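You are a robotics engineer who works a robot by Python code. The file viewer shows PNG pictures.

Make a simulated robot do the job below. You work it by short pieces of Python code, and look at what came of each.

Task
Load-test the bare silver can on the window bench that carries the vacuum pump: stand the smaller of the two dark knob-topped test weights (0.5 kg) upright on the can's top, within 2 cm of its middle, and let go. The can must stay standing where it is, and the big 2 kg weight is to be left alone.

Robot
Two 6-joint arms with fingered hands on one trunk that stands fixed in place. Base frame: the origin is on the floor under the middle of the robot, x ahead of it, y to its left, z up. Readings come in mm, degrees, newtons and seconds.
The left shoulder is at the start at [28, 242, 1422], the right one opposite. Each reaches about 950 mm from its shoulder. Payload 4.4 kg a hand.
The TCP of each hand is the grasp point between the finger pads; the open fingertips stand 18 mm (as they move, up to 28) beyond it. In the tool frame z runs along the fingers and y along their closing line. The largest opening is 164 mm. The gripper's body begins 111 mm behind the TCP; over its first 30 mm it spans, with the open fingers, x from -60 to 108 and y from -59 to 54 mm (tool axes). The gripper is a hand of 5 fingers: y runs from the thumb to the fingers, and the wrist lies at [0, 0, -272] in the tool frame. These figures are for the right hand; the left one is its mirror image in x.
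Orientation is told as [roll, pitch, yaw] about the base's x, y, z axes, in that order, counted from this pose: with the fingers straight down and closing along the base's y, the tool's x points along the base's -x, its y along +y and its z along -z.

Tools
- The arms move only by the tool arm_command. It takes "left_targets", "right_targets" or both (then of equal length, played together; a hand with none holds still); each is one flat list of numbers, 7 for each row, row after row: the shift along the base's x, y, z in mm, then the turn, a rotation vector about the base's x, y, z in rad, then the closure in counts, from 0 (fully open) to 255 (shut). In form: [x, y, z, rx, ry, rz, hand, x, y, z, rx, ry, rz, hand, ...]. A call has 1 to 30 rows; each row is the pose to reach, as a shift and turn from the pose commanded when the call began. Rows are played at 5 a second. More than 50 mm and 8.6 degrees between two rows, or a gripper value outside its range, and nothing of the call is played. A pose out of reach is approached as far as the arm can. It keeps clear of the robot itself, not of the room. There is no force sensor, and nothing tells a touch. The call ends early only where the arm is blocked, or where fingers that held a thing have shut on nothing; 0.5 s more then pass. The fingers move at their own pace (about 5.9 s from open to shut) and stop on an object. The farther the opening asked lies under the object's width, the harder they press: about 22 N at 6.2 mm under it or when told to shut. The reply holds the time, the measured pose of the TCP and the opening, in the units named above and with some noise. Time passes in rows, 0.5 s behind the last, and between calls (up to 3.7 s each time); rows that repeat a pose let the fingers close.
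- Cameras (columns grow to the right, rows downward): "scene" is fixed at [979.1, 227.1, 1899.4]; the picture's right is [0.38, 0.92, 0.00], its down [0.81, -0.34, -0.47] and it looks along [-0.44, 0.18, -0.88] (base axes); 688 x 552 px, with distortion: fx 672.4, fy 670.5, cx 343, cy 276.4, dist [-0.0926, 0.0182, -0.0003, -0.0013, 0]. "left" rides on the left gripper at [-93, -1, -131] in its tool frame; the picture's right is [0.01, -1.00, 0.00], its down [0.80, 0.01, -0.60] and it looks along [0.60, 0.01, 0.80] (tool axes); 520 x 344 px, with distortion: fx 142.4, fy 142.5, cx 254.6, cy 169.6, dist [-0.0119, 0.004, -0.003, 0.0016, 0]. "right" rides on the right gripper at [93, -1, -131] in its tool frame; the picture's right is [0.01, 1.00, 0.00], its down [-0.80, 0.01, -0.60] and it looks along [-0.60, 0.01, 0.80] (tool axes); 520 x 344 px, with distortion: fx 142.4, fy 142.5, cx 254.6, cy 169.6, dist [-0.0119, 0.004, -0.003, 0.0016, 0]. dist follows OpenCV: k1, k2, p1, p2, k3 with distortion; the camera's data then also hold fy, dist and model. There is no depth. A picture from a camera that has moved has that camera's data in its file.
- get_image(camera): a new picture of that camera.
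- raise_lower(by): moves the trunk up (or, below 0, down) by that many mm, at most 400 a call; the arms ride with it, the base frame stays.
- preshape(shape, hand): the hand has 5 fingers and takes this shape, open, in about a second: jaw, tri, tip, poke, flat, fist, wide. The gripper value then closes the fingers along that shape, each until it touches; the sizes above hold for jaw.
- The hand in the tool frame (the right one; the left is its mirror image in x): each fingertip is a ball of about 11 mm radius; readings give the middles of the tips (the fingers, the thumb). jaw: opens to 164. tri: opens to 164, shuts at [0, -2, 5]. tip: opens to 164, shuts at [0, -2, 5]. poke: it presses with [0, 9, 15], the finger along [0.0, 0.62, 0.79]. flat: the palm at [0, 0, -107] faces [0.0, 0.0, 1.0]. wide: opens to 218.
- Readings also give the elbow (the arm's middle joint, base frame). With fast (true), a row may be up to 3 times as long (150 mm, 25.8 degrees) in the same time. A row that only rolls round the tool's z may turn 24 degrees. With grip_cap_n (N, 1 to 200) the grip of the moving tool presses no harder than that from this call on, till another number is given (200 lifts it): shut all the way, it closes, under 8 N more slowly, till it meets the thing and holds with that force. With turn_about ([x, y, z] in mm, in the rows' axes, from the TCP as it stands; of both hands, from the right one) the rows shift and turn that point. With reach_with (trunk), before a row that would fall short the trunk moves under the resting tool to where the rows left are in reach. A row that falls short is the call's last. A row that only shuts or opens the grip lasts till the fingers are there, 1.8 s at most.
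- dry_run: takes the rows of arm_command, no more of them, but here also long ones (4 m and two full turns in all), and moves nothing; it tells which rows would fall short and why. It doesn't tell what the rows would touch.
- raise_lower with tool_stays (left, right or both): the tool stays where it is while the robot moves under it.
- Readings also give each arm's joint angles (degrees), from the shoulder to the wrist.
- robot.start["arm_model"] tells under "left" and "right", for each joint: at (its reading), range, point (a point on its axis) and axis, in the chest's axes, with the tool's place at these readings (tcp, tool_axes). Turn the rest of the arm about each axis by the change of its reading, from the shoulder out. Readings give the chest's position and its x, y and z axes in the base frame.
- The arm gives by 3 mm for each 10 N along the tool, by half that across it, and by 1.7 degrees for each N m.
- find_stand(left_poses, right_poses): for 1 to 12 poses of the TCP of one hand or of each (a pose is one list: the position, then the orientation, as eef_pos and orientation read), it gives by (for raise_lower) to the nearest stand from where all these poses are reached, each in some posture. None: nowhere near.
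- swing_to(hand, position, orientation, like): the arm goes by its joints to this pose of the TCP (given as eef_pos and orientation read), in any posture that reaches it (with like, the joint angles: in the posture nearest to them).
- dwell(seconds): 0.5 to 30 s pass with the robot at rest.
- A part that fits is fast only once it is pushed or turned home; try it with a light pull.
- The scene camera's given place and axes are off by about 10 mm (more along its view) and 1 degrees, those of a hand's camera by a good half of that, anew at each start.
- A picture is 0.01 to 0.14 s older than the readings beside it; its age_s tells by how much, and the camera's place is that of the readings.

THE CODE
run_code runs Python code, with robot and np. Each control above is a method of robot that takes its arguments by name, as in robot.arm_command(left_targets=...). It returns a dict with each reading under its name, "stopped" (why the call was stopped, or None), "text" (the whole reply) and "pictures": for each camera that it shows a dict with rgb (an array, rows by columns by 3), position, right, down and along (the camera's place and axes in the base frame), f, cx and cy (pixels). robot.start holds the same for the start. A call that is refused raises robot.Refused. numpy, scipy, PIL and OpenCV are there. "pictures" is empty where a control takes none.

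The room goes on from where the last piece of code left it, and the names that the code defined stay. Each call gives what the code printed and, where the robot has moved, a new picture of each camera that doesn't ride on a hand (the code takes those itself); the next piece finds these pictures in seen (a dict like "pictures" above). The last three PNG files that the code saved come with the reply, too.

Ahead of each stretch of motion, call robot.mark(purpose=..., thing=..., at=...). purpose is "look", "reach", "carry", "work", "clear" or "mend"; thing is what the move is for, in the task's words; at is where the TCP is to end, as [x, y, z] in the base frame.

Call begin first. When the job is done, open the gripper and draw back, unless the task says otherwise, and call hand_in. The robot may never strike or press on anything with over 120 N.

Request:
begin()

```text
The code runs in /workdir/runs/start0.
clock: 0.0
left_eef_pos: [417.3, 459.9, 1190.3]
left_orientation: [-0.3, -0.1, 0.0]
left_width: 163.8
left_shape: jaw
left_fingertips: [[-43.3, 93.4, 5.4], [-14.2, 92.5, 6.0], [13.8, 92.9, 6.1], [42.9, 93.0, 6.2], [-0.6, -96.9, 2.8]]
left_joint angles: [20.9, 72.2, 0.0, 110.3, -98.7, 113.9, -62.2]
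left_elbow: [128.9, 572.9, 1336.4]
right_eef_pos: [661.3, -240.8, 1100.4]
right_orientation: [-0.2, 0.0, 0.0]
right_width: 164.0
right_shape: jaw
right_fingertips: [[43.0, 94.0, 7.2], [14.4, 92.8, 7.6], [-14.8, 92.7, 7.0], [-43.4, 92.9, 6.7], [-0.5, -96.4, 4.4]]
right_joint angles: [56.2, 16.0, 0.0, 60.9, 18.3, -115.2, -80.9]
right_elbow: [350.3, -283.0, 1266.3]
trunk travel left (down, up): [-673.0, 69.0]
chest position: [9.6, 2.7, 1420.1]
chest axes: [[1.0, 0.0, -0.0077], [0.0, 1.0, -0.0023], [0.0077, 0.0023, 1.0]]
at 0 s; pictures: scene
```

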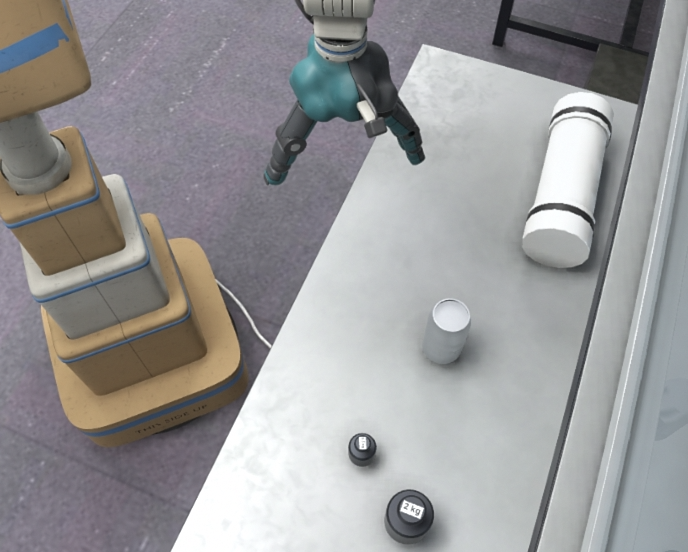

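```python
from PIL import Image
import cv2
print({k:v for k,v in robot.start.items() if k not in('pictures','text')})
P={}
for c in ['scene','left','right']:
    r=robot.get_image(camera=c)
    p=r['pictures'][c]; P[c]=p
    print(c,{k:v for k,v in p.items() if k!='rgb'})
    im=Image.fromarray(p['rgb']); im=im.resize((im.width*2,im.height*2),Image.LANCZOS); im.save(c+'.png')
```

```text
{'stopped': None, 'clock': 0.0, 'left_eef_pos': [417.3, 459.9, 1190.3], 'left_orientation': [-0.3, -0.1, 0.0], 'left_width': 163.8, 'left_shape': 'jaw', 'left_fingertips': [[-43.3, 93.4, 5.4], [-14.2, 92.5, 6.0], [13.8, 92.9, 6.1], [42.9, 93.0, 6.2], [-0.6, -96.9, 2.8]], 'left_joint angles': [20.9, 72.2, 0.0, 110.3, -98.7, 113.9, -62.2], 'left_elbow': [128.9, 572.9, 1336.4], 'right_eef_pos': [661.3, -240.8, 1100.4], 'right_orientation': [-0.2, 0.0, 0.0], 'right_width': 164.0, 'right_shape': 'jaw', 'right_fingertips': [[43.0, 94.0, 7.2], [14.4, 92.8, 7.6], [-14.8, 92.7, 7.0], [-43.4, 92.9, 6.7], [-0.5, -96.4, 4.4]], 'right_joint angles': [56.2, 16.0, 0.0, 60.9, 18.3, -115.2, -80.9], 'right_elbow': [350.3, -283.0, 1266.3], 'trunk travel left (down, up)': [-673.0, 69.0], 'chest position': [9.6, 2.7, 1420.1], 'chest axes': [[1.0, 0.0, -0.0077], [0.0, 1.0, -0.0023], [0.0077, 0.0023, 1.0]], 'arm_model': {'left': {'at': [20.9, 72.17, 0.0, 110.34, -98.65, 113.86, -62.21], 'range': [[-66.0, 170.0], [-23.0, 147.0], [0.0, 0.0], [2.0, 144.0], [-164.0, 164.0], [-115.0, 115.0], [-172.0, 172.0]], 'point': [[10.6, 167.2, 1.5], [18.2, 238.8, 3.1], [40.1, 338.6, -25.2], [120.0, 568.4, -80.5], [219.7, 549.9, -40.9], [397.7, 455.2, 51.8], [398.6, 455.1, -3.2]], 'axis': [[0.002, -0.9547, -0.2977], [0.932, -0.1062, 0.3467], [0.0, 0.0, 0.0], [0.298, -0.3201, -0.8993], [-0.8021, 0.4268, -0.4178], [0.4668, 0.8843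, 0.0072], [-0.0162, 0.0004, 0.9999]], 'slides': [False, False, False, False, False, False, False], 'tcp': [402.1, 455.1, -220.1], 'tool_axes': [[-0.9999, 0.0006, -0.0162], [0.0006, 1.0, -0.0004], [0.0162, -0.0004, -0.9999]]}, 'right': {'at': [56.18, 15.99, 0.0, 60.87, 18.32, -115.19, -80.86], 'range': [[-66.0, 170.0], [-23.0, 147.0], [0.0, 0.0], [2.0, 144.0], [-164.0, 164.0], [-115.0, 115.0], [-172.0, 172.0]], 'point': [[10.6, -173.6, 0.8], [28.3, -242.8, 9.7], [116.7, -258.0, -46.8], [340.2, -286.0, -154.0], [447.1, -278.5, -134.7], [644.1, -246.7, -37.5], [644.8, -246.6, -92.5]], 'axis': [[-0.0019, -0.956, 0.2934], [-0.5514, -0.2437, -0.7978], [0.0, 0.0, 0.0], [0.0156, -0.9592, 0.2822], [0.8877, 0.1432, 0.4377], [0.1594, -0.9872, -0.0004], [0.0131, 0.0025, -0.9999]], 'slides': [False, False, False, False, False, False, False], 'tcp': [647.7, -246.1, -309.5], 'tool_axes': [[-0.9999, -0.0005, -0.0131], [-0.0005, 1.0, 0.0025], [0.0131, 0.0025, -0.9999]]}}}
scene {'position': array([ 979.1,  227.1, 1899.4]), 'right': array([0.3834, 0.9236, 0.    ]), 'down': array([ 0.8132, -0.3375, -0.4741]), 'along': array([-0.4378,  0.1817, -0.8805]), 'f': 672.4, 'cx': 343.0, 'cy': 276.4, 'fy': 670.5, 'dist': array([-0.0926,  0.0182, -0.0003, -0.0013,  0.    ]), 'model': 'radial', 'age_s': 0.043}
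left {'position': array([ 509. ,  459.2, 1322.2]), 'right': array([-0.0125, -0.9999,  0.0036]), 'down': array([-0.8011,  0.0122,  0.5984]), 'along': array([-0.5984,  0.0046, -0.8011]), 'f': 142.4, 'cx': 254.6, 'cy': 169.6, 'fy': 142.5, 'dist': array([-0.0119,  0.004 , -0.003 ,  0.0016,  0.    ]), 'model': 'radial', 'age_s': 0.034}
right {'position': array([ 567.8, -241.3, 1232.7]), 'right': array([-0.014 ,  0.9999, -0.0012]), 'down': array([0.801 , 0.0119, 0.5985]), 'along': array([ 0.5985,  0.0075, -0.8011]), 'f': 142.4, 'cx': 254.6, 'cy': 169.6, 'fy': 142.5, 'dist': array([-0.0119,  0.004 , -0.003 ,  0.0016,  0.    ]), 'model': 'radial', 'age_s': 0.043}
at 0 s; pictures: scene.png, left.png, right.png
```

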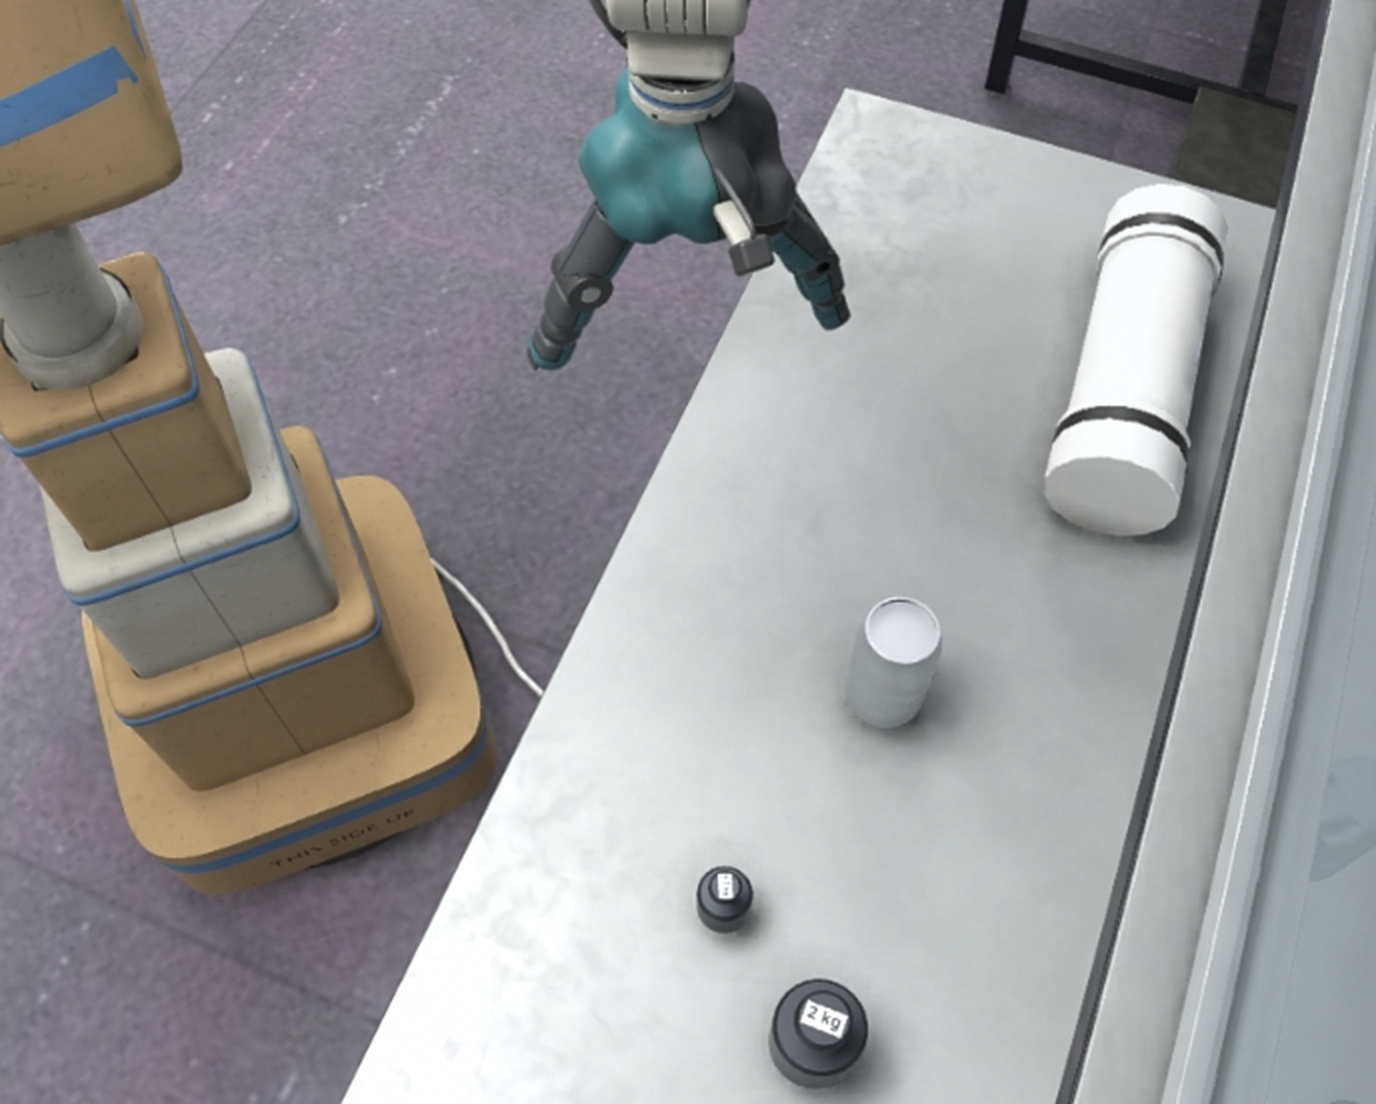

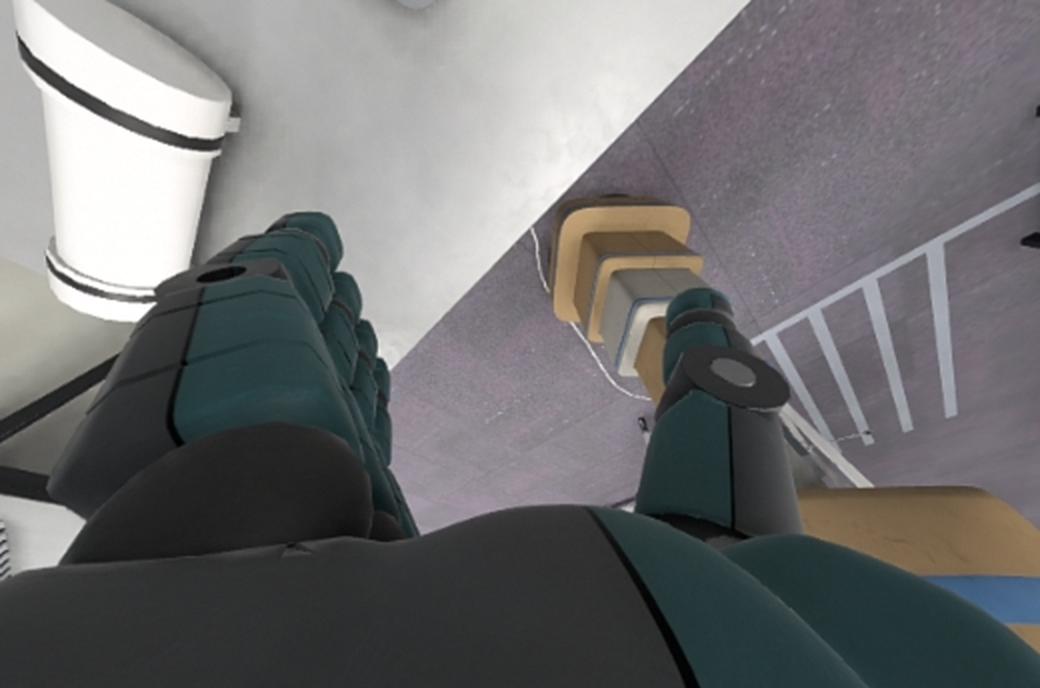

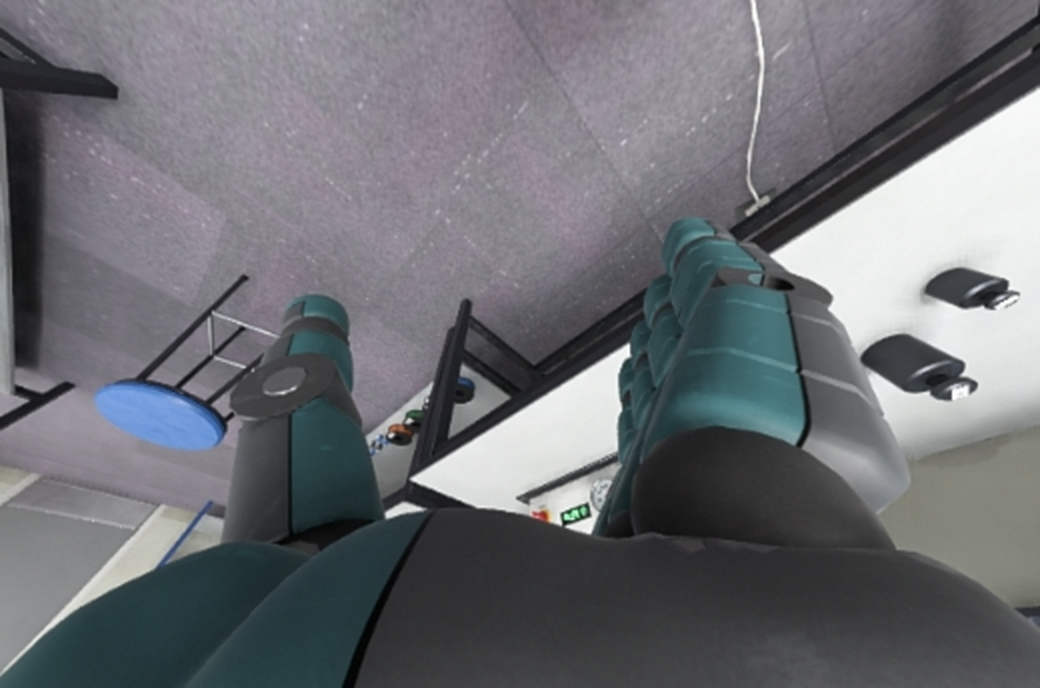

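```python
def ray(p,u,v):
    K=np.array([[p['f'],0,p['cx']],[0,p['fy'],p['cy']],[0,0,1]])
    x=cv2.undistortPointsIter(np.array([[[u,v]]],float),K,np.array(p['dist']),None,None,(3,100,1e-9))[0,0]
    d=x[0]*p['right']+x[1]*p['down']+p['along']
    return np.array(p['position'],float),d/np.linalg.norm(d)
def proj(p,X):
    X=np.atleast_2d(np.array(X,float))-p['position']
    c=np.stack([X@p['right'],X@p['down'],X@p['along']],1)
    K=np.array([[p['f'],0,p['cx']],[0,p['fy'],p['cy']],[0,0,1]])
    return cv2.projectPoints(c,np.zeros(3),np.zeros(3),K,np.array(p['dist']))[0][:,0]
def onz(p,u,v,z):
    o,d=ray(p,u,v); return o+d*(z-o[2])/d[2]
def tri(*rs):
    A=np.zeros((3,3));b=np.zeros(3)
    for o,d in rs:
        M=np.eye(3)-np.outer(d,d);A+=M;b+=M@o
    X=np.linalg.solve(A,b)
    return X,[np.linalg.norm(np.cross(X-o,d)) for o,d in rs]
def avg(c,n=8):
    ims=[]
    for i in range(n):
        p=robot.get_image(camera=c)['pictures'][c]; ims.append(p['rgb'].astype(float))
    p=dict(p);p['rgb']=np.mean(ims,0).round().astype(np.uint8);return p
def crop(p,x0,y0,x1,y1,s,name,gam=1.0,pts=None):
    a=p['rgb'][y0:y1,x0:x1]
    a=(255*(a/255.)**gam).astype(np.uint8)
    a=cv2.resize(a,None,fx=s,fy=s,interpolation=cv2.INTER_CUBIC)
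    for x in range((x0+9)//10*10,x1,10):
        X=int((x-x0+.5)*s);cv2.line(a,(X,0),(X,8),(255,0,0),1);cv2.putText(a,str(x),(X-12,20),0,.4,(255,0,0),1)
    for y in range((y0+9)//10*10,y1,10):
        Y=int((y-y0+.5)*s);cv2.line(a,(0,Y),(8,Y),(255,0,0),1);cv2.putText(a,str(y),(10,Y+4),0,.4,(255,0,0),1)
    if pts is not None:
        for u,v in pts: cv2.circle(a,(int((u-x0+.5)*s),int((v-y0+.5)*s)),1,(255,60,0),-1)
    Image.fromarray(a).save(name)
for c in ['scene','left','right']: P[c]=avg(c,4)
crop(P['scene'],335,420,445,550,8,'a.png',0.6)
crop(P['scene'],410,285,490,375,10,'b.png',1.3)
crop(P['right'],420,120,520,210,10,'c.png',0.6)
print(tri(ray(P['scene'],362.5,442.5),ray(P['right'],503,149.5)))
print(tri(ray(P['scene'],412,510),ray(P['right'],479.5,195.5)))
```

```text
(array([745.01435049, 355.30455158, 922.45379489]), [np.float64(15.813935822307196), np.float64(15.813935822307121)])
(array([866.9475041 , 376.64541109, 958.78012217]), [np.float64(14.24086805139705), np.float64(14.240868051397172)])
at 0 s; pictures: a.png, b.png, c.png
```

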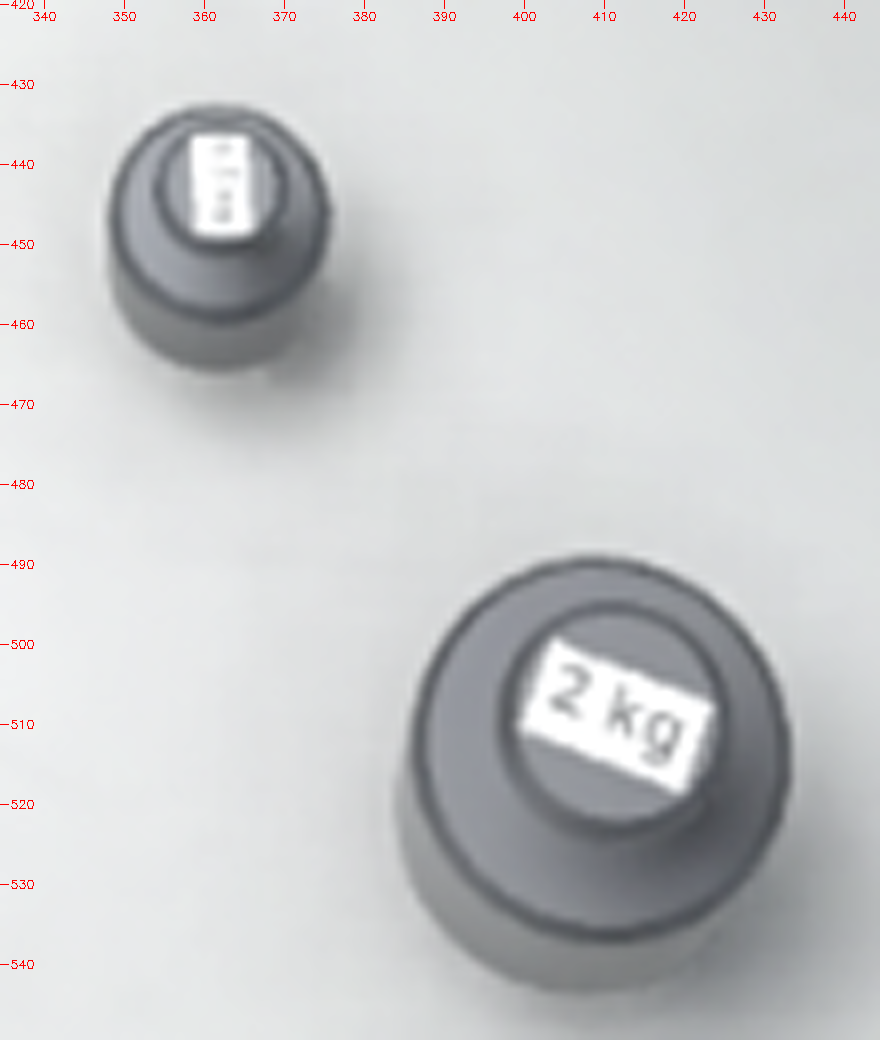

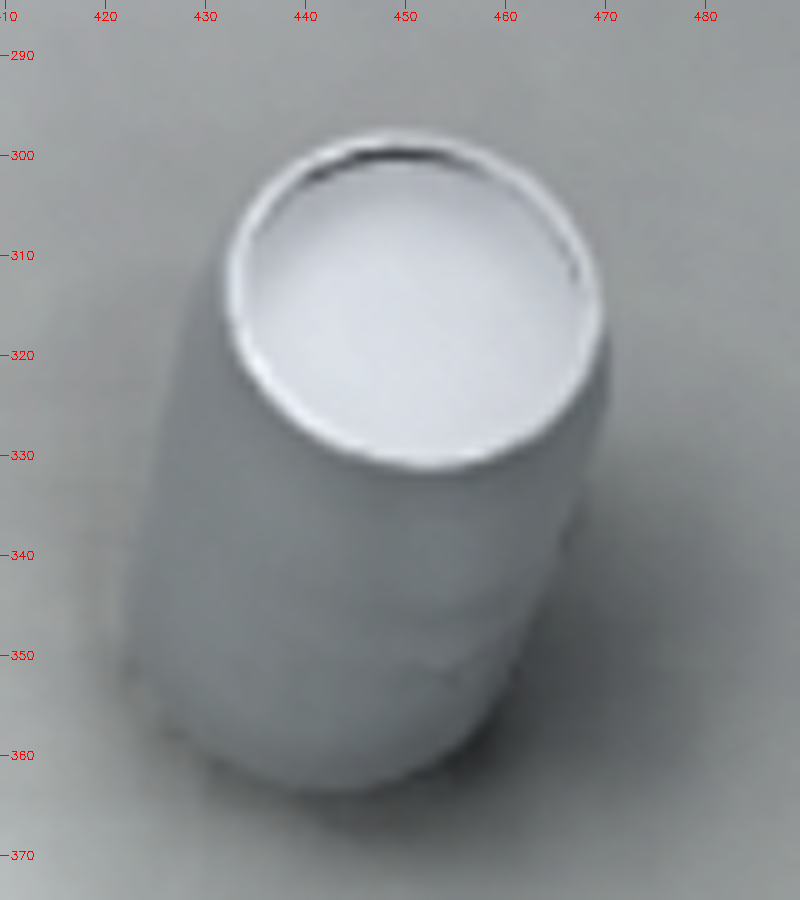

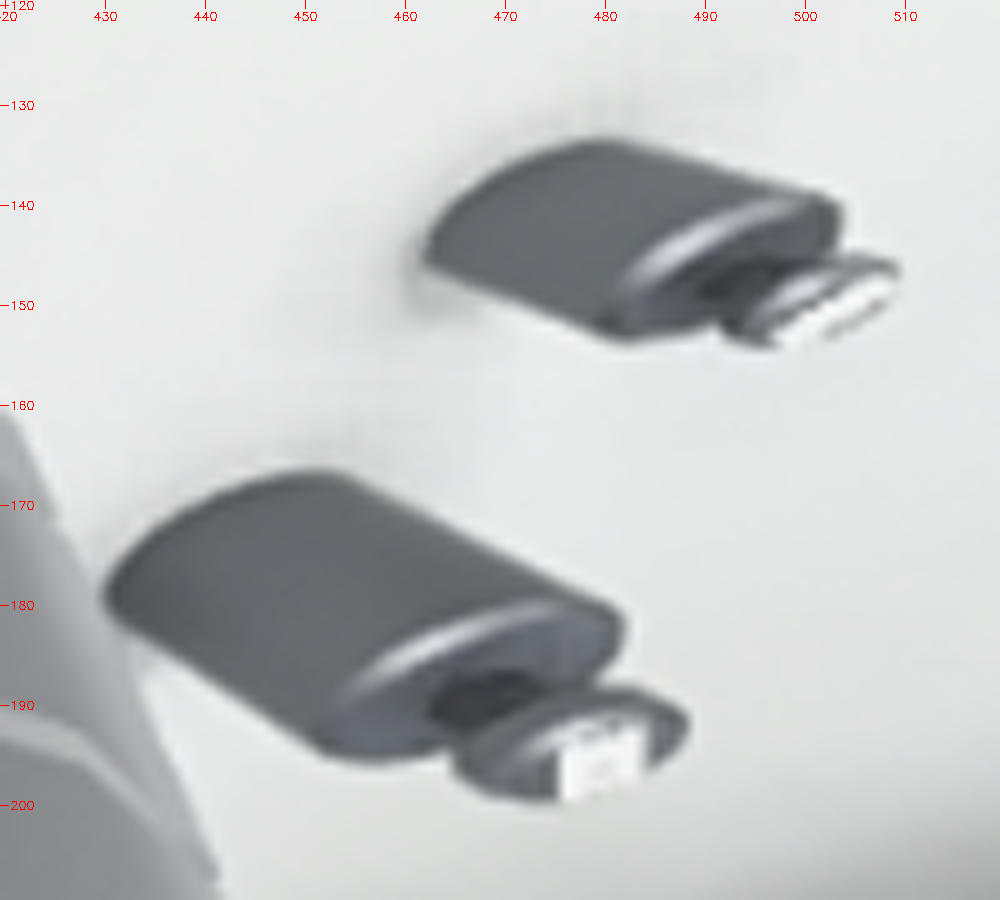

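```python
from scipy.spatial.transform import Rotation as Ro
R0=np.diag([-1.,1,-1])
def toolR(o): return Ro.from_euler('xyz',o,degrees=True).as_matrix()@R0
def tips(r,h='left'):
    return np.array(r[h+'_eef_pos'])+np.array(r[h+'_fingertips'])@toolR(r[h+'_orientation']).T
s=robot.start
T=tips(s);print(T)
pts=proj(P['scene'],np.vstack([T,P['left']['position'],np.array(s['left_eef_pos'])+[0,0,272]]));print(pts)
crop(P['scene'],250,0,440,200,5,'a.png',0.7,pts)
crop(P['left'],110,0,400,230,4,'b.png',0.7,proj(P['left'],T))
crop(P['right'],110,80,420,240,4,'c.png',0.7,proj(P['right'],tips(s,'right')))
for z in (850,):
    for n,uv in dict(corner=(423,44),front=(171,551),back1=(637,103),back2=(528,551),canbase=(442,345),small=(361.5,453),big=(407,520)).items(): print(n,onz(P['scene'],*uv,z).round())
    for uv in [(375,0),(196,184)]: print('L edge',onz(P['left'],*uv,z).round())
    for uv in [(519,43),(386,125),(206,240)]: print('R edge',onz(P['right'],*uv,z).round())
for z in (960,970,980,990): print(onz(P['scene'],451,314.5,z))
```

```text
[[ 460.61021223  553.27044549 1184.48661669]
 [ 431.51129551  552.36731625 1183.84054913]
 [ 403.51151634  552.76678717 1183.68958708]
 [ 374.41173611  552.8662622  1183.53827595]
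 [ 417.90400042  362.98666758 1188.00845397]]
[[417.78104929 135.99554951]
 [408.04719405 121.51600166]
 [399.77857208 107.51372407]
 [391.21890341  93.44696654]
 [275.98126625 153.50620093]
 [373.1190241  111.5618839 ]
 [342.42041978 -43.80159983]]
corner [-16. 832. 850.]
front [787.  32. 850.]
back1 [ 310. 1180.  850.]
back2 [990. 519. 850.]
canbase [643. 547. 850.]
small [759. 350. 850.]
big [878. 373. 850.]
L edge [615. 193. 850.]
L edge [ 79. 726. 850.]
R edge [536. 283. 850.]
R edge [698. 118. 850.]
R edge [1333. -494.  850.]
[637.87486487 549.34183392 960.        ]
[641.50723803 545.91153976 970.        ]
[645.1396112  542.48124559 980.        ]
[648.77198436 539.05095142 990.        ]
at 0 s; pictures: a.png, b.png, c.png
```

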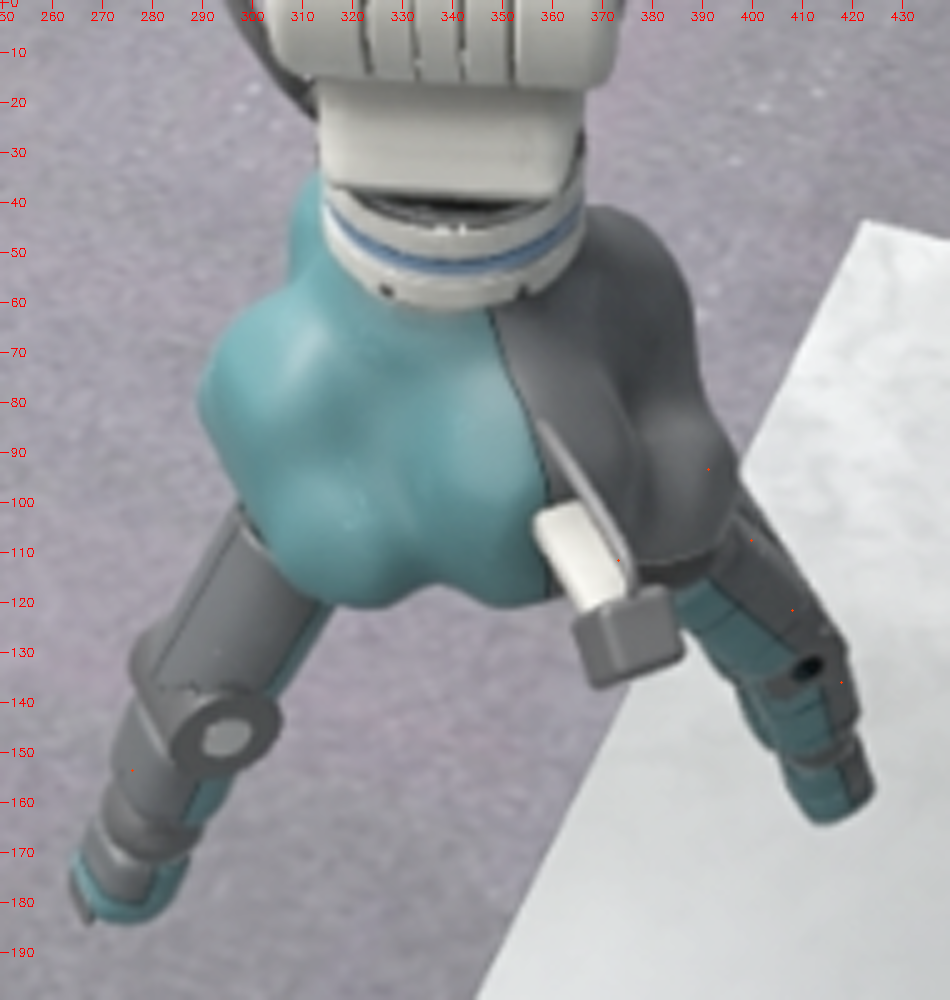

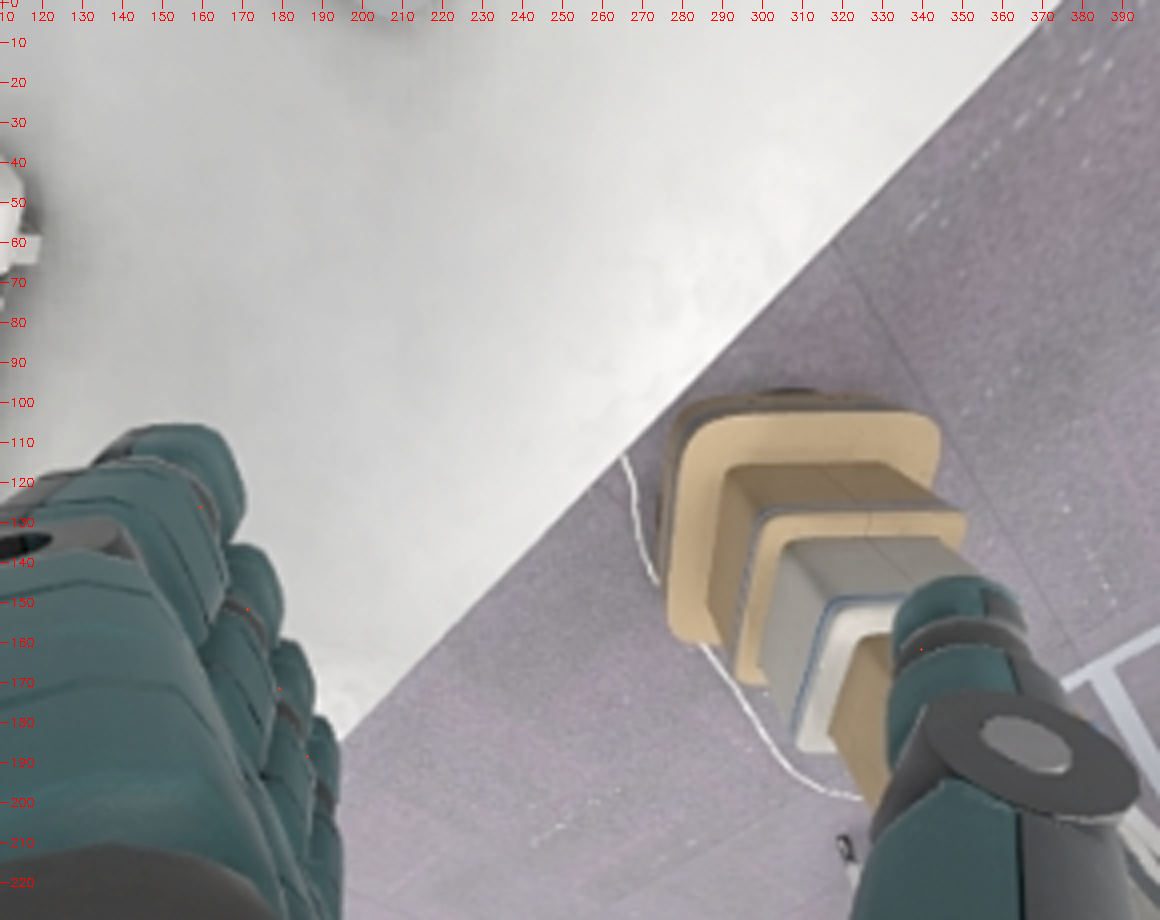

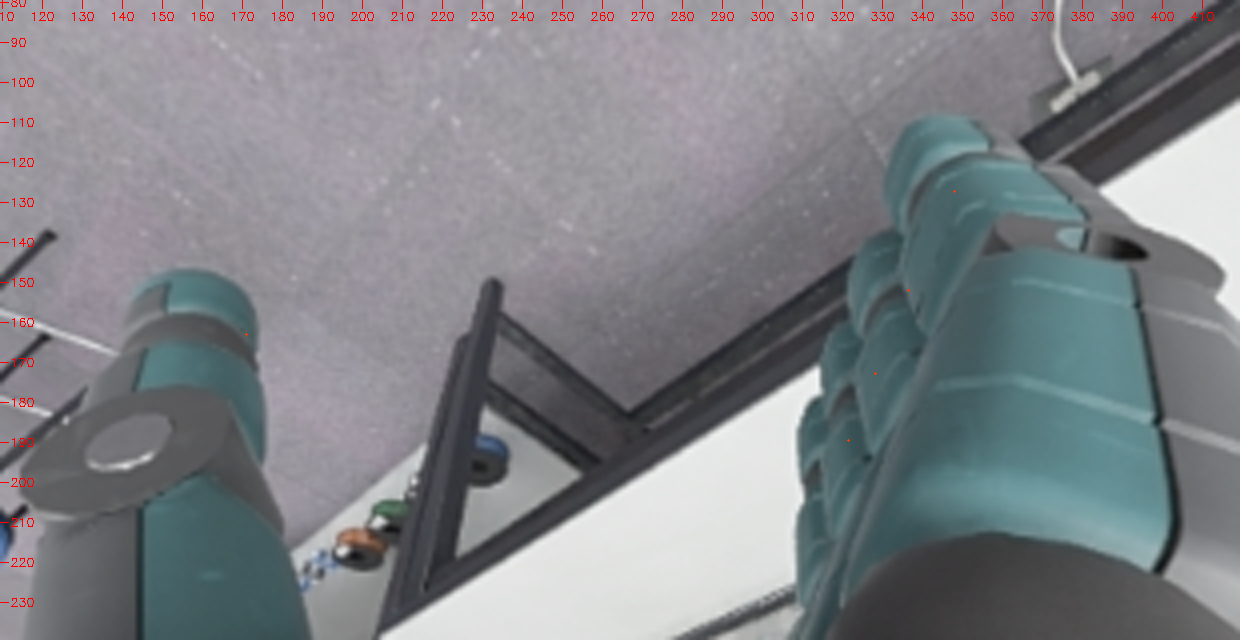

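```python
p0=np.array(s['left_eef_pos'])
rows=[]
for q in [(720,366,1050),(735,362,890),(735,362,1040),(620,558,1050),(620,558,1010),(620,558,1130),(520,500,1170)]:
    rows+=list(np.array(q)-p0)+[0,0,0,0]
r=robot.dry_run(left_targets=[float(x) for x in rows]);print(r['text'])
```

```text
left hand would fall short: row 1, 2, 3, 4, 7 (row 1: joint 5 at its end (1 is at the shoulder); short by 343.0 mm and 0.0 degrees; no clear posture reaches the last pose from here; it does with the tool turned by [-15.0, 0.0, 0.0] degrees about the base axes; with reach_with the robot looks for a place from which the rows are in reach)
left fingertips at the last pose, as now bent (base frame): [[561.0, 592.0, 1166.0], [532.0, 592.0, 1166.0], [504.0, 592.0, 1166.0], [475.0, 592.0, 1166.0], [518.0, 402.0, 1170.0]]
at 0 s; pictures: scene
```

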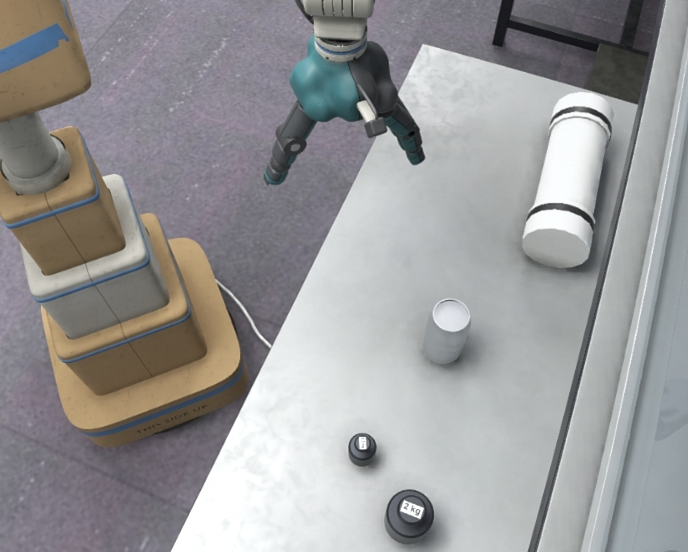

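```python
from scipy.optimize import least_squares
M=s['arm_model']['left']
CP=np.array(s['chest position']);CA=np.array(s['chest axes']).T
def fk(q,dz=0,M=M):
    R=np.eye(3);t=np.zeros(3);pts=[]
    for i in range(7):
        a=np.array(M['axis'][i],float);p=np.array(M['point'][i],float)
        pts.append(CP+[0,0,dz]+CA@(R@p+t))
        if np.linalg.norm(a)<.5: continue
        Ri=Ro.from_rotvec(a/np.linalg.norm(a)*np.radians(q[i]-M['at'][i])).as_matrix()
        t=t+R@(p-Ri@p);R=R@Ri
    return CP+[0,0,dz]+CA@(R@np.array(M['tcp'])+t),CA@R@np.array(M['tool_axes']).T,np.array(pts)
idx=[0,1,3,4,5,6]
lo=np.array(M['range'])[idx,0];hi=np.array(M['range'])[idx,1]
def ik(pos,o,dz,q0):
    Rt=toolR(o) if np.ndim(o)==1 else o
    def f(x):
        q=np.zeros(7);q[idx]=x;p,R,_=fk(q,dz)
        return np.r_[p-pos,300*Ro.from_matrix(R@Rt.T).as_rotvec()]
    r=least_squares(f,np.clip(np.array(q0)[idx],lo+.01,hi-.01),bounds=(lo,hi))
    q=np.zeros(7);q[idx]=r.x;return q,np.linalg.norm(r.fun)
q0=s['left_joint angles'];print(fk(q0)[:2])
np.set_printoptions(suppress=True,precision=1,linewidth=160)
for dz in (0,-100,-200,-280):
    for tilt in (0,10,15,20,25,30,40):
        o=[0,-tilt,10]
        a=ik(np.array([735,362,890]),o,dz,q0);b=ik(np.array([735,362,1030]),o,dz,q0);c=ik(np.array([620,558,1030]),[0,-tilt,28],dz,q0)
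        print(dz,tilt,a[0],round(a[1]),b[0],round(b[1]),c[0],round(c[1]))
for tilt in (0,10,15,20,25,30):
    r=robot.find_stand(left_poses=[[735,362,890,0,-tilt,10],[735,362,1030,0,-tilt,10],[620,558,1030,0,-tilt,28]]);print(tilt,r['text'])
```

```text
(array([ 409.95201462,  457.90110395, 1195.94271072]), array([[-1.00002808e+00, -7.46690155e-04,  8.08739821e-03],
       [-7.69089488e-04,  1.00000164e+00, -1.37550953e-03],
       [-8.08615219e-03, -1.39141436e-03, -1.00002995e+00]]))
0 0 [  61.3   19.8    0.    10.1 -161.    66.2  -88.1] 57 [  71.6   23.5    0.    10.1 -160.9   80.7  -88.4] 26 [  55.8   41.1    0.    26.5 -150.8   91.1  -83.9] 0
0 10 [  60.2   19.3    0.    10.1 -161.2   59.   -88. ] 25 [  61.7   23.4    0.    29.6 -160.8   83.   -84.7] 0 [  40.4   42.7    0.    54.7 -146.5   91.8  -74.1] 0
0 15 [  59.5   19.1    0.    10.1 -161.4   55.   -87.9] 10 [  53.9   23.4    0.    44.7 -161.1   84.8  -81.7] 0 [  35.2   43.3    0.    63.2 -146.3   89.4  -70.6] 0
0 20 [  51.9   18.7    0.    24.2 -163.2   57.2  -84.8] 0 [  48.4   23.2    0.    54.6 -161.8   83.8  -79.7] 0 [  30.7   43.7    0.    70.1 -147.    86.2  -67.5] 0
0 25 [  44.3   18.7    0.    37.5 -164.    57.7  -82.9] 4 [  43.7   22.9    0.    62.2 -163.    81.5  -78.2] 0 [  26.6   43.9    0.    76.  -148.6   82.5  -64.7] 0
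0 30 [  39.2   18.7    0.    45.1 -164.    55.2  -82.3] 9 [  39.5   22.7    0.    68.2 -164.    78.3  -77. ] 2 [  22.7   43.8    0.    80.9 -151.    78.5  -62. ] 0
0 40 [  31.4   18.4    0.    53.9 -164.    46.2  -82.3] 19 [  32.1   23.1    0.    76.6 -164.    69.4  -76.3] 13 [  15.9   42.7    0.    88.4 -158.    69.7  -57.1] 0
-100 0 [  68.6   22.4    0.    10.1 -160.8   76.7  -88.3] 33 [  79.2   26.1    0.    10.1 -161.4   89.8  -88.6] 17 [  58.2   45.2    0.    37.3 -149.1  104.3  -80.9] 0
-100 10 [  65.3   22.2    0.    15.7 -161.1   72.8  -87.2] 0 [  64.7   26.4    0.    40.  -159.4   96.4  -82.7] 0 [  45.4   47.6    0.    60.4 -143.4  102.7  -72. ] 0
-100 15 [  53.6   22.1    0.    38.7 -161.8   78.5  -82.8] 0 [  58.5   26.6    0.    52.1 -159.    96.8  -80.1] 0 [  40.5   48.7    0.    68.5 -142.3  100.1  -68.5] 0
-100 20 [  47.5   21.8    0.    49.7 -162.7   78.   -80.6] 0 [  53.5   26.7    0.    61.2 -159.2   95.6  -78.1] 0 [  36.    49.7    0.    75.4 -142.    96.8  -65.2] 0
-100 25 [  42.5   21.5    0.    57.7 -164.    75.9  -79. ] 0 [  49.1   26.7    0.    68.6 -159.9   93.4  -76.5] 0 [  31.8   50.5    0.    81.5 -142.7   93.   -62.2] 0
-100 30 [  38.3   21.6    0.    63.6 -164.    72.5  -78.3] 5 [  45.1   26.5    0.    74.9 -161.    90.5  -75.1] 0 [  27.8   51.1    0.    86.8 -144.3   89.   -59.4] 0
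-100 40 [  30.9   21.8    0.    71.8 -164.    63.5  -77.9] 16 [  37.6   26.     0.    84.7 -164.    82.7  -73.1] 1 [  20.4   51.5    0.    95.3 -150.    80.3  -54. ] 0
-200 0 [  76.2   25.1    0.    10.1 -161.1   86.3  -88.5] 20 [  87.    28.6    0.    10.1 -162.3   97.7  -88.7] 18 [  67.4   48.     0.    35.8 -151.4  112.4  -82. ] 0
-200 10 [  62.7   25.2    0.    37.5 -160.    91.9  -83.2] 0 [  73.    29.2    0.    39.3 -158.9  104.5  -83. ] 0 [  54.4   51.1    0.    59.7 -142.9  111.8  -72.5] 0
-200 15 [  56.2   25.3    0.    50.1 -159.9   92.5  -80.6] 0 [  66.8   29.6    0.    51.9 -157.7  105.4  -80. ] 0 [  49.4   52.6    0.    68.2 -140.5  109.4  -68.7] 0
-200 20 [  51.    25.3    0.    59.4 -160.3   91.3  -78.7] 0 [  61.9   29.9    0.    61.5 -157.1  104.6  -77.7] 0 [  44.8   54.1    0.    75.5 -139.   106.2  -65.2] 0
-200 25 [  46.5   25.2    0.    66.8 -161.2   89.   -77.1] 0 [  57.5   30.2    0.    69.4 -157.1  102.8  -75.8] 0 [  40.4   55.6    0.    82.  -138.3  102.4  -61.9] 0
-200 30 [  42.5   24.9    0.    72.9 -162.5   85.9  -75.8] 0 [  53.5   30.4    0.    76.2 -157.6  100.3  -74.2] 0 [  36.2   57.     0.    87.8 -138.6   98.3  -58.7] 0
-200 40 [  35.    24.9    0.    82.1 -164.    77.7  -74.2] 6 [  45.9   30.3    0.    87.2 -160.    93.5  -71.6] 0 [  28.1   59.3    0.    97.6 -141.8   89.3  -52.6] 0
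-280 0 [  82.3   27.1    0.    10.1 -161.7   93.1  -88.6] 16 [  93.2   30.4    0.    10.1 -163.4  103.   -88.8] 27 [  80.4   49.     0.    24.7 -158.4  114.3  -86.2] 0
-280 10 [  67.5   27.6    0.    40.8 -159.   100.2  -82.6] 0 [  83.5   30.8    0.    30.6 -160.4  107.   -85. ] 0 [  66.    52.1    0.    50.5 -147.2  115.   -77.4] 13
-280 15 [  61.4   27.9    0.    52.8 -158.3  100.7  -79.9] 0 [  76.    31.5    0.    46.4 -158.   109.7  -81.4] 0 [  58.9   54.3    0.    63.7 -142.   115.   -71.3] 4
-280 20 [  56.5   28.1    0.    62.  -158.3   99.5  -77.8] 0 [  70.6   32.     0.    57.3 -156.7  109.6  -78.7] 0 [  54.3   55.9    0.    71.9 -139.6  113.1  -67.4] 0
-280 25 [  52.2   28.2    0.    69.6 -158.7   97.5  -76.1] 0 [  66.    32.5    0.    66.  -156.   108.4  -76.5] 0 [  49.8   57.8    0.    78.9 -137.7  109.7  -63.8] 0
-280 30 [  48.1   28.1    0.    76.  -159.6   94.7  -74.6] 0 [  61.9   32.9    0.    73.5 -155.8  106.4  -74.5] 0 [  45.4   59.7    0.    85.2 -136.7  105.6  -60.4] 0
-280 40 [  40.6   27.6    0.    86.3 -162.7   87.4  -72.4] 0 [  54.2   33.5    0.    85.7 -157.   100.5  -71.3] 0 [  36.7   63.3    0.    96.  -137.1   96.4  -53.7] 0
0 by: None
10 by: None
15 by: -200.0
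20 by: -200.0
25 by: -200.0
30 by: -300.0
at 0 s; pictures: scene
```

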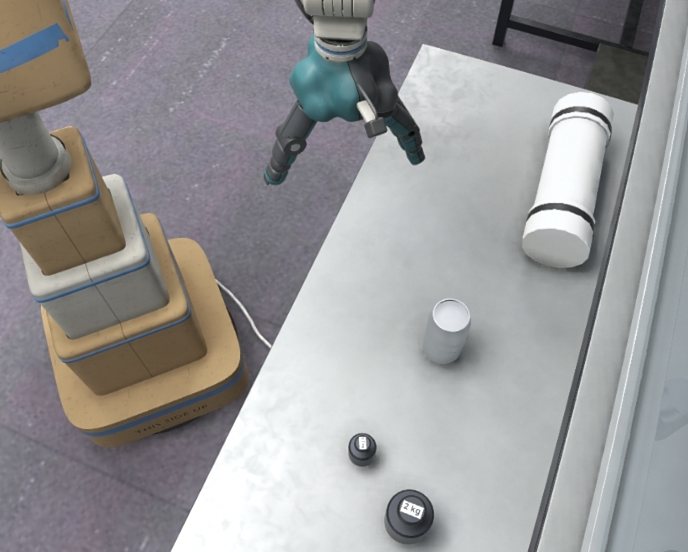

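```python
for dz in (-120,-160):
  for tilt in (12,15):
    for yaw in (-30,-15,0,25,40):
        o=[0,-tilt,yaw]
        a=ik(np.array([738,362,885]),o,dz,q0);b=ik(np.array([738,362,1030]),o,dz,q0);c=ik(np.array([620,558,1040]),o,dz,q0);d=ik(np.array([600,558,1110]),o,dz,q0)
        print(dz,tilt,yaw,a[0][idx].round(),round(a[1]),b[0][idx].round(),round(b[1]),c[0][idx].round(),round(c[1]),d[0][idx].round(),round(d[1]))
```

```text
-120 12 -30 [  68.   25.   10. -151.   72. -133.] 3 [  67.   30.   35. -150.   96. -125.] 0 [  49.   52.   53. -131.  103. -133.] 0 [  51.   57.   58. -127.  110. -129.] 0
-120 12 -15 [  62.   24.   23. -155.   77. -113.] 0 [  65.   29.   41. -153.   97. -108.] 0 [  47.   52.   58. -132.  102. -116.] 0 [  49.   57.   63. -128.  110. -112.] 0
-120 12 0 [  60.   23.   29. -159.   78.  -96.] 0 [  64.   28.   44. -157.   98.  -92.] 0 [  46.   52.   61. -135.  103.  -99.] 0 [  48.   56.   66. -130.  110.  -96.] 0
-120 12 25 [  61.   22.   28. -164.   79.  -69.] 5 [  65.   26.   43. -163.   98.  -67.] 0 [  46.   50.   64. -141.  104.  -73.] 0 [  48.   54.   69. -137.  112.  -71.] 0
-120 12 40 [  65.   22.   19. -164.   76.  -56.] 19 [  66.   26.   42. -164.   99.  -52.] 11 [  47.   48.   64. -146.  106.  -59.] 0 [  49.   53.   69. -141.  114.  -57.] 0
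-120 15 -30 [  61.   26.   24. -149.   76. -131.] 0 [  64.   31.   42. -147.   96. -123.] 0 [  47.   54.   55. -127.  101. -132.] 0 [  49.   59.   61. -122.  108. -128.] 0
-120 15 -15 [  56.   25.   35. -153.   79. -111.] 0 [  61.   30.   48. -151.   97. -106.] 0 [  44.   54.   61. -128.  100. -114.] 0 [  46.   59.   66. -124.  107. -111.] 0
-120 15 0 [  55.   24.   39. -158.   80.  -94.] 0 [  60.   28.   51. -155.   98.  -91.] 0 [  42.   53.   66. -132.  100.  -97.] 0 [  45.   58.   70. -127.  107.  -94.] 0
-120 15 25 [  56.   22.   38. -164.   80.  -68.] 10 [  62.   25.   50. -164.   99.  -65.] 0 [  43.   50.   69. -140.  103.  -71.] 0 [  45.   56.   74. -135.  110.  -69.] 0
-120 15 40 [  58.   22.   33. -164.   80.  -54.] 27 [  63.   26.   49. -164.  100.  -51.] 18 [  44.   48.   68. -146.  105.  -57.] 0 [  47.   53.   73. -141.  113.  -55.] 0
-160 12 -30 [  65.   27.   24. -151.   82. -129.] 0 [  70.   31.   35. -150.   99. -125.] 0 [  53.   54.   52. -131.  106. -133.] 0 [  56.   58.   56. -128.  114. -130.] 0
-160 12 -15 [  61.   26.   33. -154.   84. -111.] 0 [  68.   30.   41. -153.  100. -108.] 0 [  50.   54.   58. -132.  106. -115.] 0 [  54.   58.   61. -129.  113. -113.] 0
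-160 12 0 [  59.   25.   36. -158.   85.  -94.] 0 [  67.   29.   44. -156.  101.  -92.] 0 [  49.   53.   61. -134.  106.  -99.] 0 [  53.   57.   65. -131.  114.  -97.] 0
-160 12 25 [  60.   23.   36. -164.   86.  -68.] 3 [  68.   27.   43. -163.  102.  -67.] 0 [  49.   51.   64. -141.  108.  -73.] 0 [  53.   56.   68. -137.  115.  -72.] 3
-160 12 40 [  62.   23.   33. -164.   86.  -54.] 17 [  69.   26.   42. -164.  103.  -52.] 10 [  50.   49.   64. -145.  110.  -59.] 0 [  53.   54.   67. -141.  115.  -58.] 12
-160 15 -30 [  59.   27.   33. -149.   83. -127.] 0 [  67.   32.   42. -147.   99. -123.] 0 [  50.   55.   55. -127.  104. -131.] 0 [  53.   59.   59. -123.  111. -128.] 0
-160 15 -15 [  56.   26.   41. -153.   85. -109.] 0 [  64.   31.   48. -150.  100. -106.] 0 [  47.   55.   61. -128.  103. -114.] 0 [  51.   60.   65. -124.  110. -111.] 0
-160 15 0 [  55.   25.   44. -157.   86.  -92.] 0 [  64.   29.   51. -155.  101.  -90.] 0 [  46.   55.   65. -131.  104.  -97.] 0 [  50.   59.   69. -127.  111.  -94.] 0
-160 15 25 [  56.   23.   44. -164.   87.  -67.] 7 [  65.   27.   50. -163.  102.  -66.] 0 [  46.   52.   69. -139.  106.  -71.] 0 [  50.   57.   72. -135.  114.  -70.] 0
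-160 15 40 [  58.   23.   41. -164.   87.  -53.] 25 [  66.   27.   49. -164.  103.  -51.] 16 [  48.   50.   68. -145.  109.  -57.] 0 [  51.   55.   72. -141.  115.  -56.] 5
at 0 s; pictures: none, as the robot has not moved
```

```python
for tilt in (11,13,15):
  for yaw in (-15,-8,0):
    r=robot.find_stand(left_poses=[[738,362,885,0,-tilt,yaw],[730,362,1030,0,-tilt,yaw],[620,558,1040,0,-tilt,yaw],[600,558,1100,0,-tilt,yaw]]);print(tilt,yaw,r['text'])
```

```text
11 -15 by: None
11 -8 by: None
11 0 by: None
13 -15 by: None
13 -8 by: None
13 0 by: None
15 -15 by: None
15 -8 by: None
15 0 by: -200.0
at 0 s; pictures: scene
```

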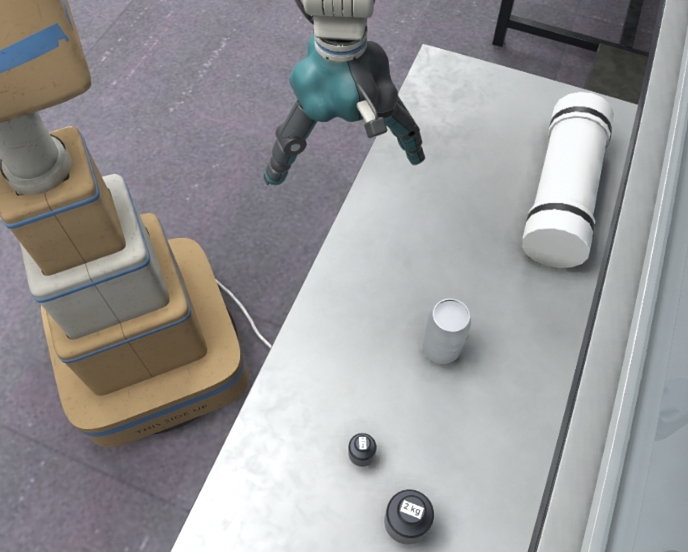

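```python
for pose in [[738,362,885],[730,362,1030],[620,558,1040],[600,558,1100]]:
    print(pose,[ (t,robot.find_stand(left_poses=[pose+[0,-t,-5]])['text']) for t in (10,13,15,18)])
def rv(o_to,o_from): return Ro.from_matrix(toolR(o_to)@toolR(o_from).T).as_rotvec()
for t in (12,15,18,20,22):
    rows=[]
    for q in [(730,362,1030),(738,362,885)]:
        rows+=list(np.array(q)-p0)+list(rv([0,-t,-5],[0,0,0]))+[0]
        print(ik(np.array(q),[0,-t,-5],0,q0))
    r=robot.dry_run(left_targets=[float(x) for x in rows]);print(t,r['text'].split('\n')[0])
```

```text
[738, 362, 885] [(10, 'by: None'), (13, 'by: -300.0'), (15, 'by: -300.0'), (18, 'by: -300.0')]
[730, 362, 1030] [(10, 'by: None'), (13, 'by: None'), (15, 'by: -100.0'), (18, 'by: -100.0')]
[620, 558, 1040] [(10, 'by: -100.0'), (13, 'by: -100.0'), (15, 'by: -100.0'), (18, 'by: -100.0')]
[600, 558, 1100] [(10, 'by: 0.0'), (13, 'by: 0.0'), (15, 'by: 0.0'), (18, 'by: 0.0')]
(array([  56.7,   24.8,    0. ,   38.6, -156.7,   85.2,  -99. ]), np.float64(2.4477226410658128e-12))
(array([  59.2,   20.1,    0. ,   10.1, -157. ,   56.9, -105.6]), np.float64(24.49099203440852))
12 left hand would fall short: row 1, 2 (row 1: joint 5 at its end (1 is at the shoulder); short by 355.0 mm and 12.0 degrees; the last pose is in reach with the trunk moved by -100.0 mm; with reach_with the robot looks for a place from which the rows are in reach)
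(array([  52.7,   25.1,    0. ,   45.9, -155.8,   85.1,  -97.6]), np.float64(3.592553930377097e-13))
(array([  58.7,   20.3,    0. ,   10.1, -155.7,   54.5, -106.6]), np.float64(15.947468432346035))
15 left hand would fall short: row 1, 2 (row 1: joint 5 at its end (1 is at the shoulder); short by 355.0 mm and 15.0 degrees; the last pose is in reach with the trunk moved by -50.0 mm; with reach_with the robot looks for a place from which the rows are in reach)
(array([  49.3,   25.4,    0. ,   51.7, -155. ,   84.3,  -96.5]), np.float64(5.181140229901239e-13))
(array([  58.1,   20.4,    0. ,   10.1, -154.2,   52.1, -107.7]), np.float64(7.667448203114757))
18 left hand would fall short: row 1, 2 (row 1: joint 5 at its end (1 is at the shoulder); short by 354.0 mm and 17.0 degrees; the last pose is in reach with the trunk moved by -50.0 mm; with reach_with the robot looks for a place from which the rows are in reach)
(array([  47.3,   25.6,    0. ,   55.1, -154.5,   83.5,  -95.8]), np.float64(3.646740769624563e-13))
(array([  57.7,   20.5,    0. ,   10.1, -153.1,   50.4, -108.5]), np.float64(2.312279028252878))
20 left hand would fall short: row 1 (row 1: joint 5 at its end (1 is at the shoulder); short by 344.0 mm and 19.0 degrees; another posture of the arm reaches the last pose; with reach_with the robot looks for a place from which the rows are in reach)
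(array([  45.3,   25.8,    0. ,   58.1, -154.1,   82.4,  -95.2]), np.float64(2.87318529148822e-13))
(array([  51.8,   20.6,    0. ,   21.4, -153.9,   53.7, -105.9]), np.float64(5.134462872807332e-13))
22 left hand would fall short: row 1 (row 1: joint 5 at its end (1 is at the shoulder); short by 343.0 mm and 21.0 degrees; another posture of the arm reaches the last pose; with reach_with the robot looks for a place from which the rows are in reach)
at 0 s; pictures: scene
```

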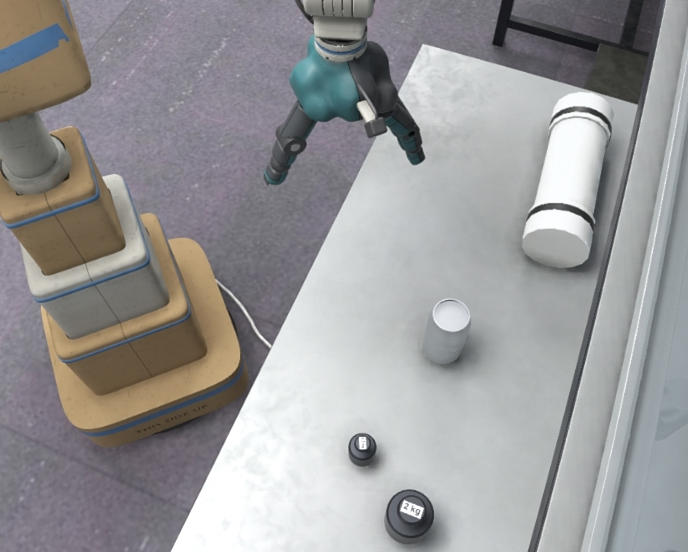

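```python
for f in (0,.1,.2,.35,.5,.7,.85,1):
    xy=p0[:2]+f*(np.array([730,362])-p0[:2])
    out=[]
    for t in (0,7,14,20):
        row=[]
        for z in (1190,1160,1130,1100):
            hi[4]=130;q,e=ik(np.r_[xy,z]+[-7,-2,5.6],[0,-t,-5*f],0,q0);hi[4]=115
            row.append(int(round(q[5])))
        out.append(row)
    print(f,xy,out)
```

```text
0 [417.3 459.9] [[115, 114, 112, 111], [98, 98, 98, 98], [62, 73, 78, 82], [58, 52, 46, 64]]
0.1 [448.6 450.1] [[122, 120, 118, 117], [110, 108, 107, 106], [93, 93, 93, 93], [72, 76, 78, 81]]
0.2 [479.8 440.3] [[127, 124, 122, 120], [117, 115, 113, 111], [104, 103, 101, 100], [91, 91, 90, 90]]
0.35 [526.7 425.6] [[129, 127, 124, 121], [122, 119, 117, 114], [113, 111, 108, 106], [104, 102, 100, 98]]
0.5 [573.6 410.9] [[128, 126, 123, 120], [123, 120, 118, 115], [116, 114, 111, 108], [109, 107, 104, 102]]
0.7 [636.2 391.4] [[123, 120, 117, 114], [120, 117, 114, 111], [115, 112, 110, 107], [110, 107, 104, 101]]
0.85 [683.1 376.7] [[115, 112, 109, 106], [114, 112, 109, 106], [111, 109, 106, 103], [107, 105, 102, 99]]
1 [730. 362.] [[96, 94, 91, 89], [104, 102, 99, 96], [105, 102, 99, 96], [102, 100, 97, 94]]
at 0 s; pictures: none, as the robot has not moved
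```

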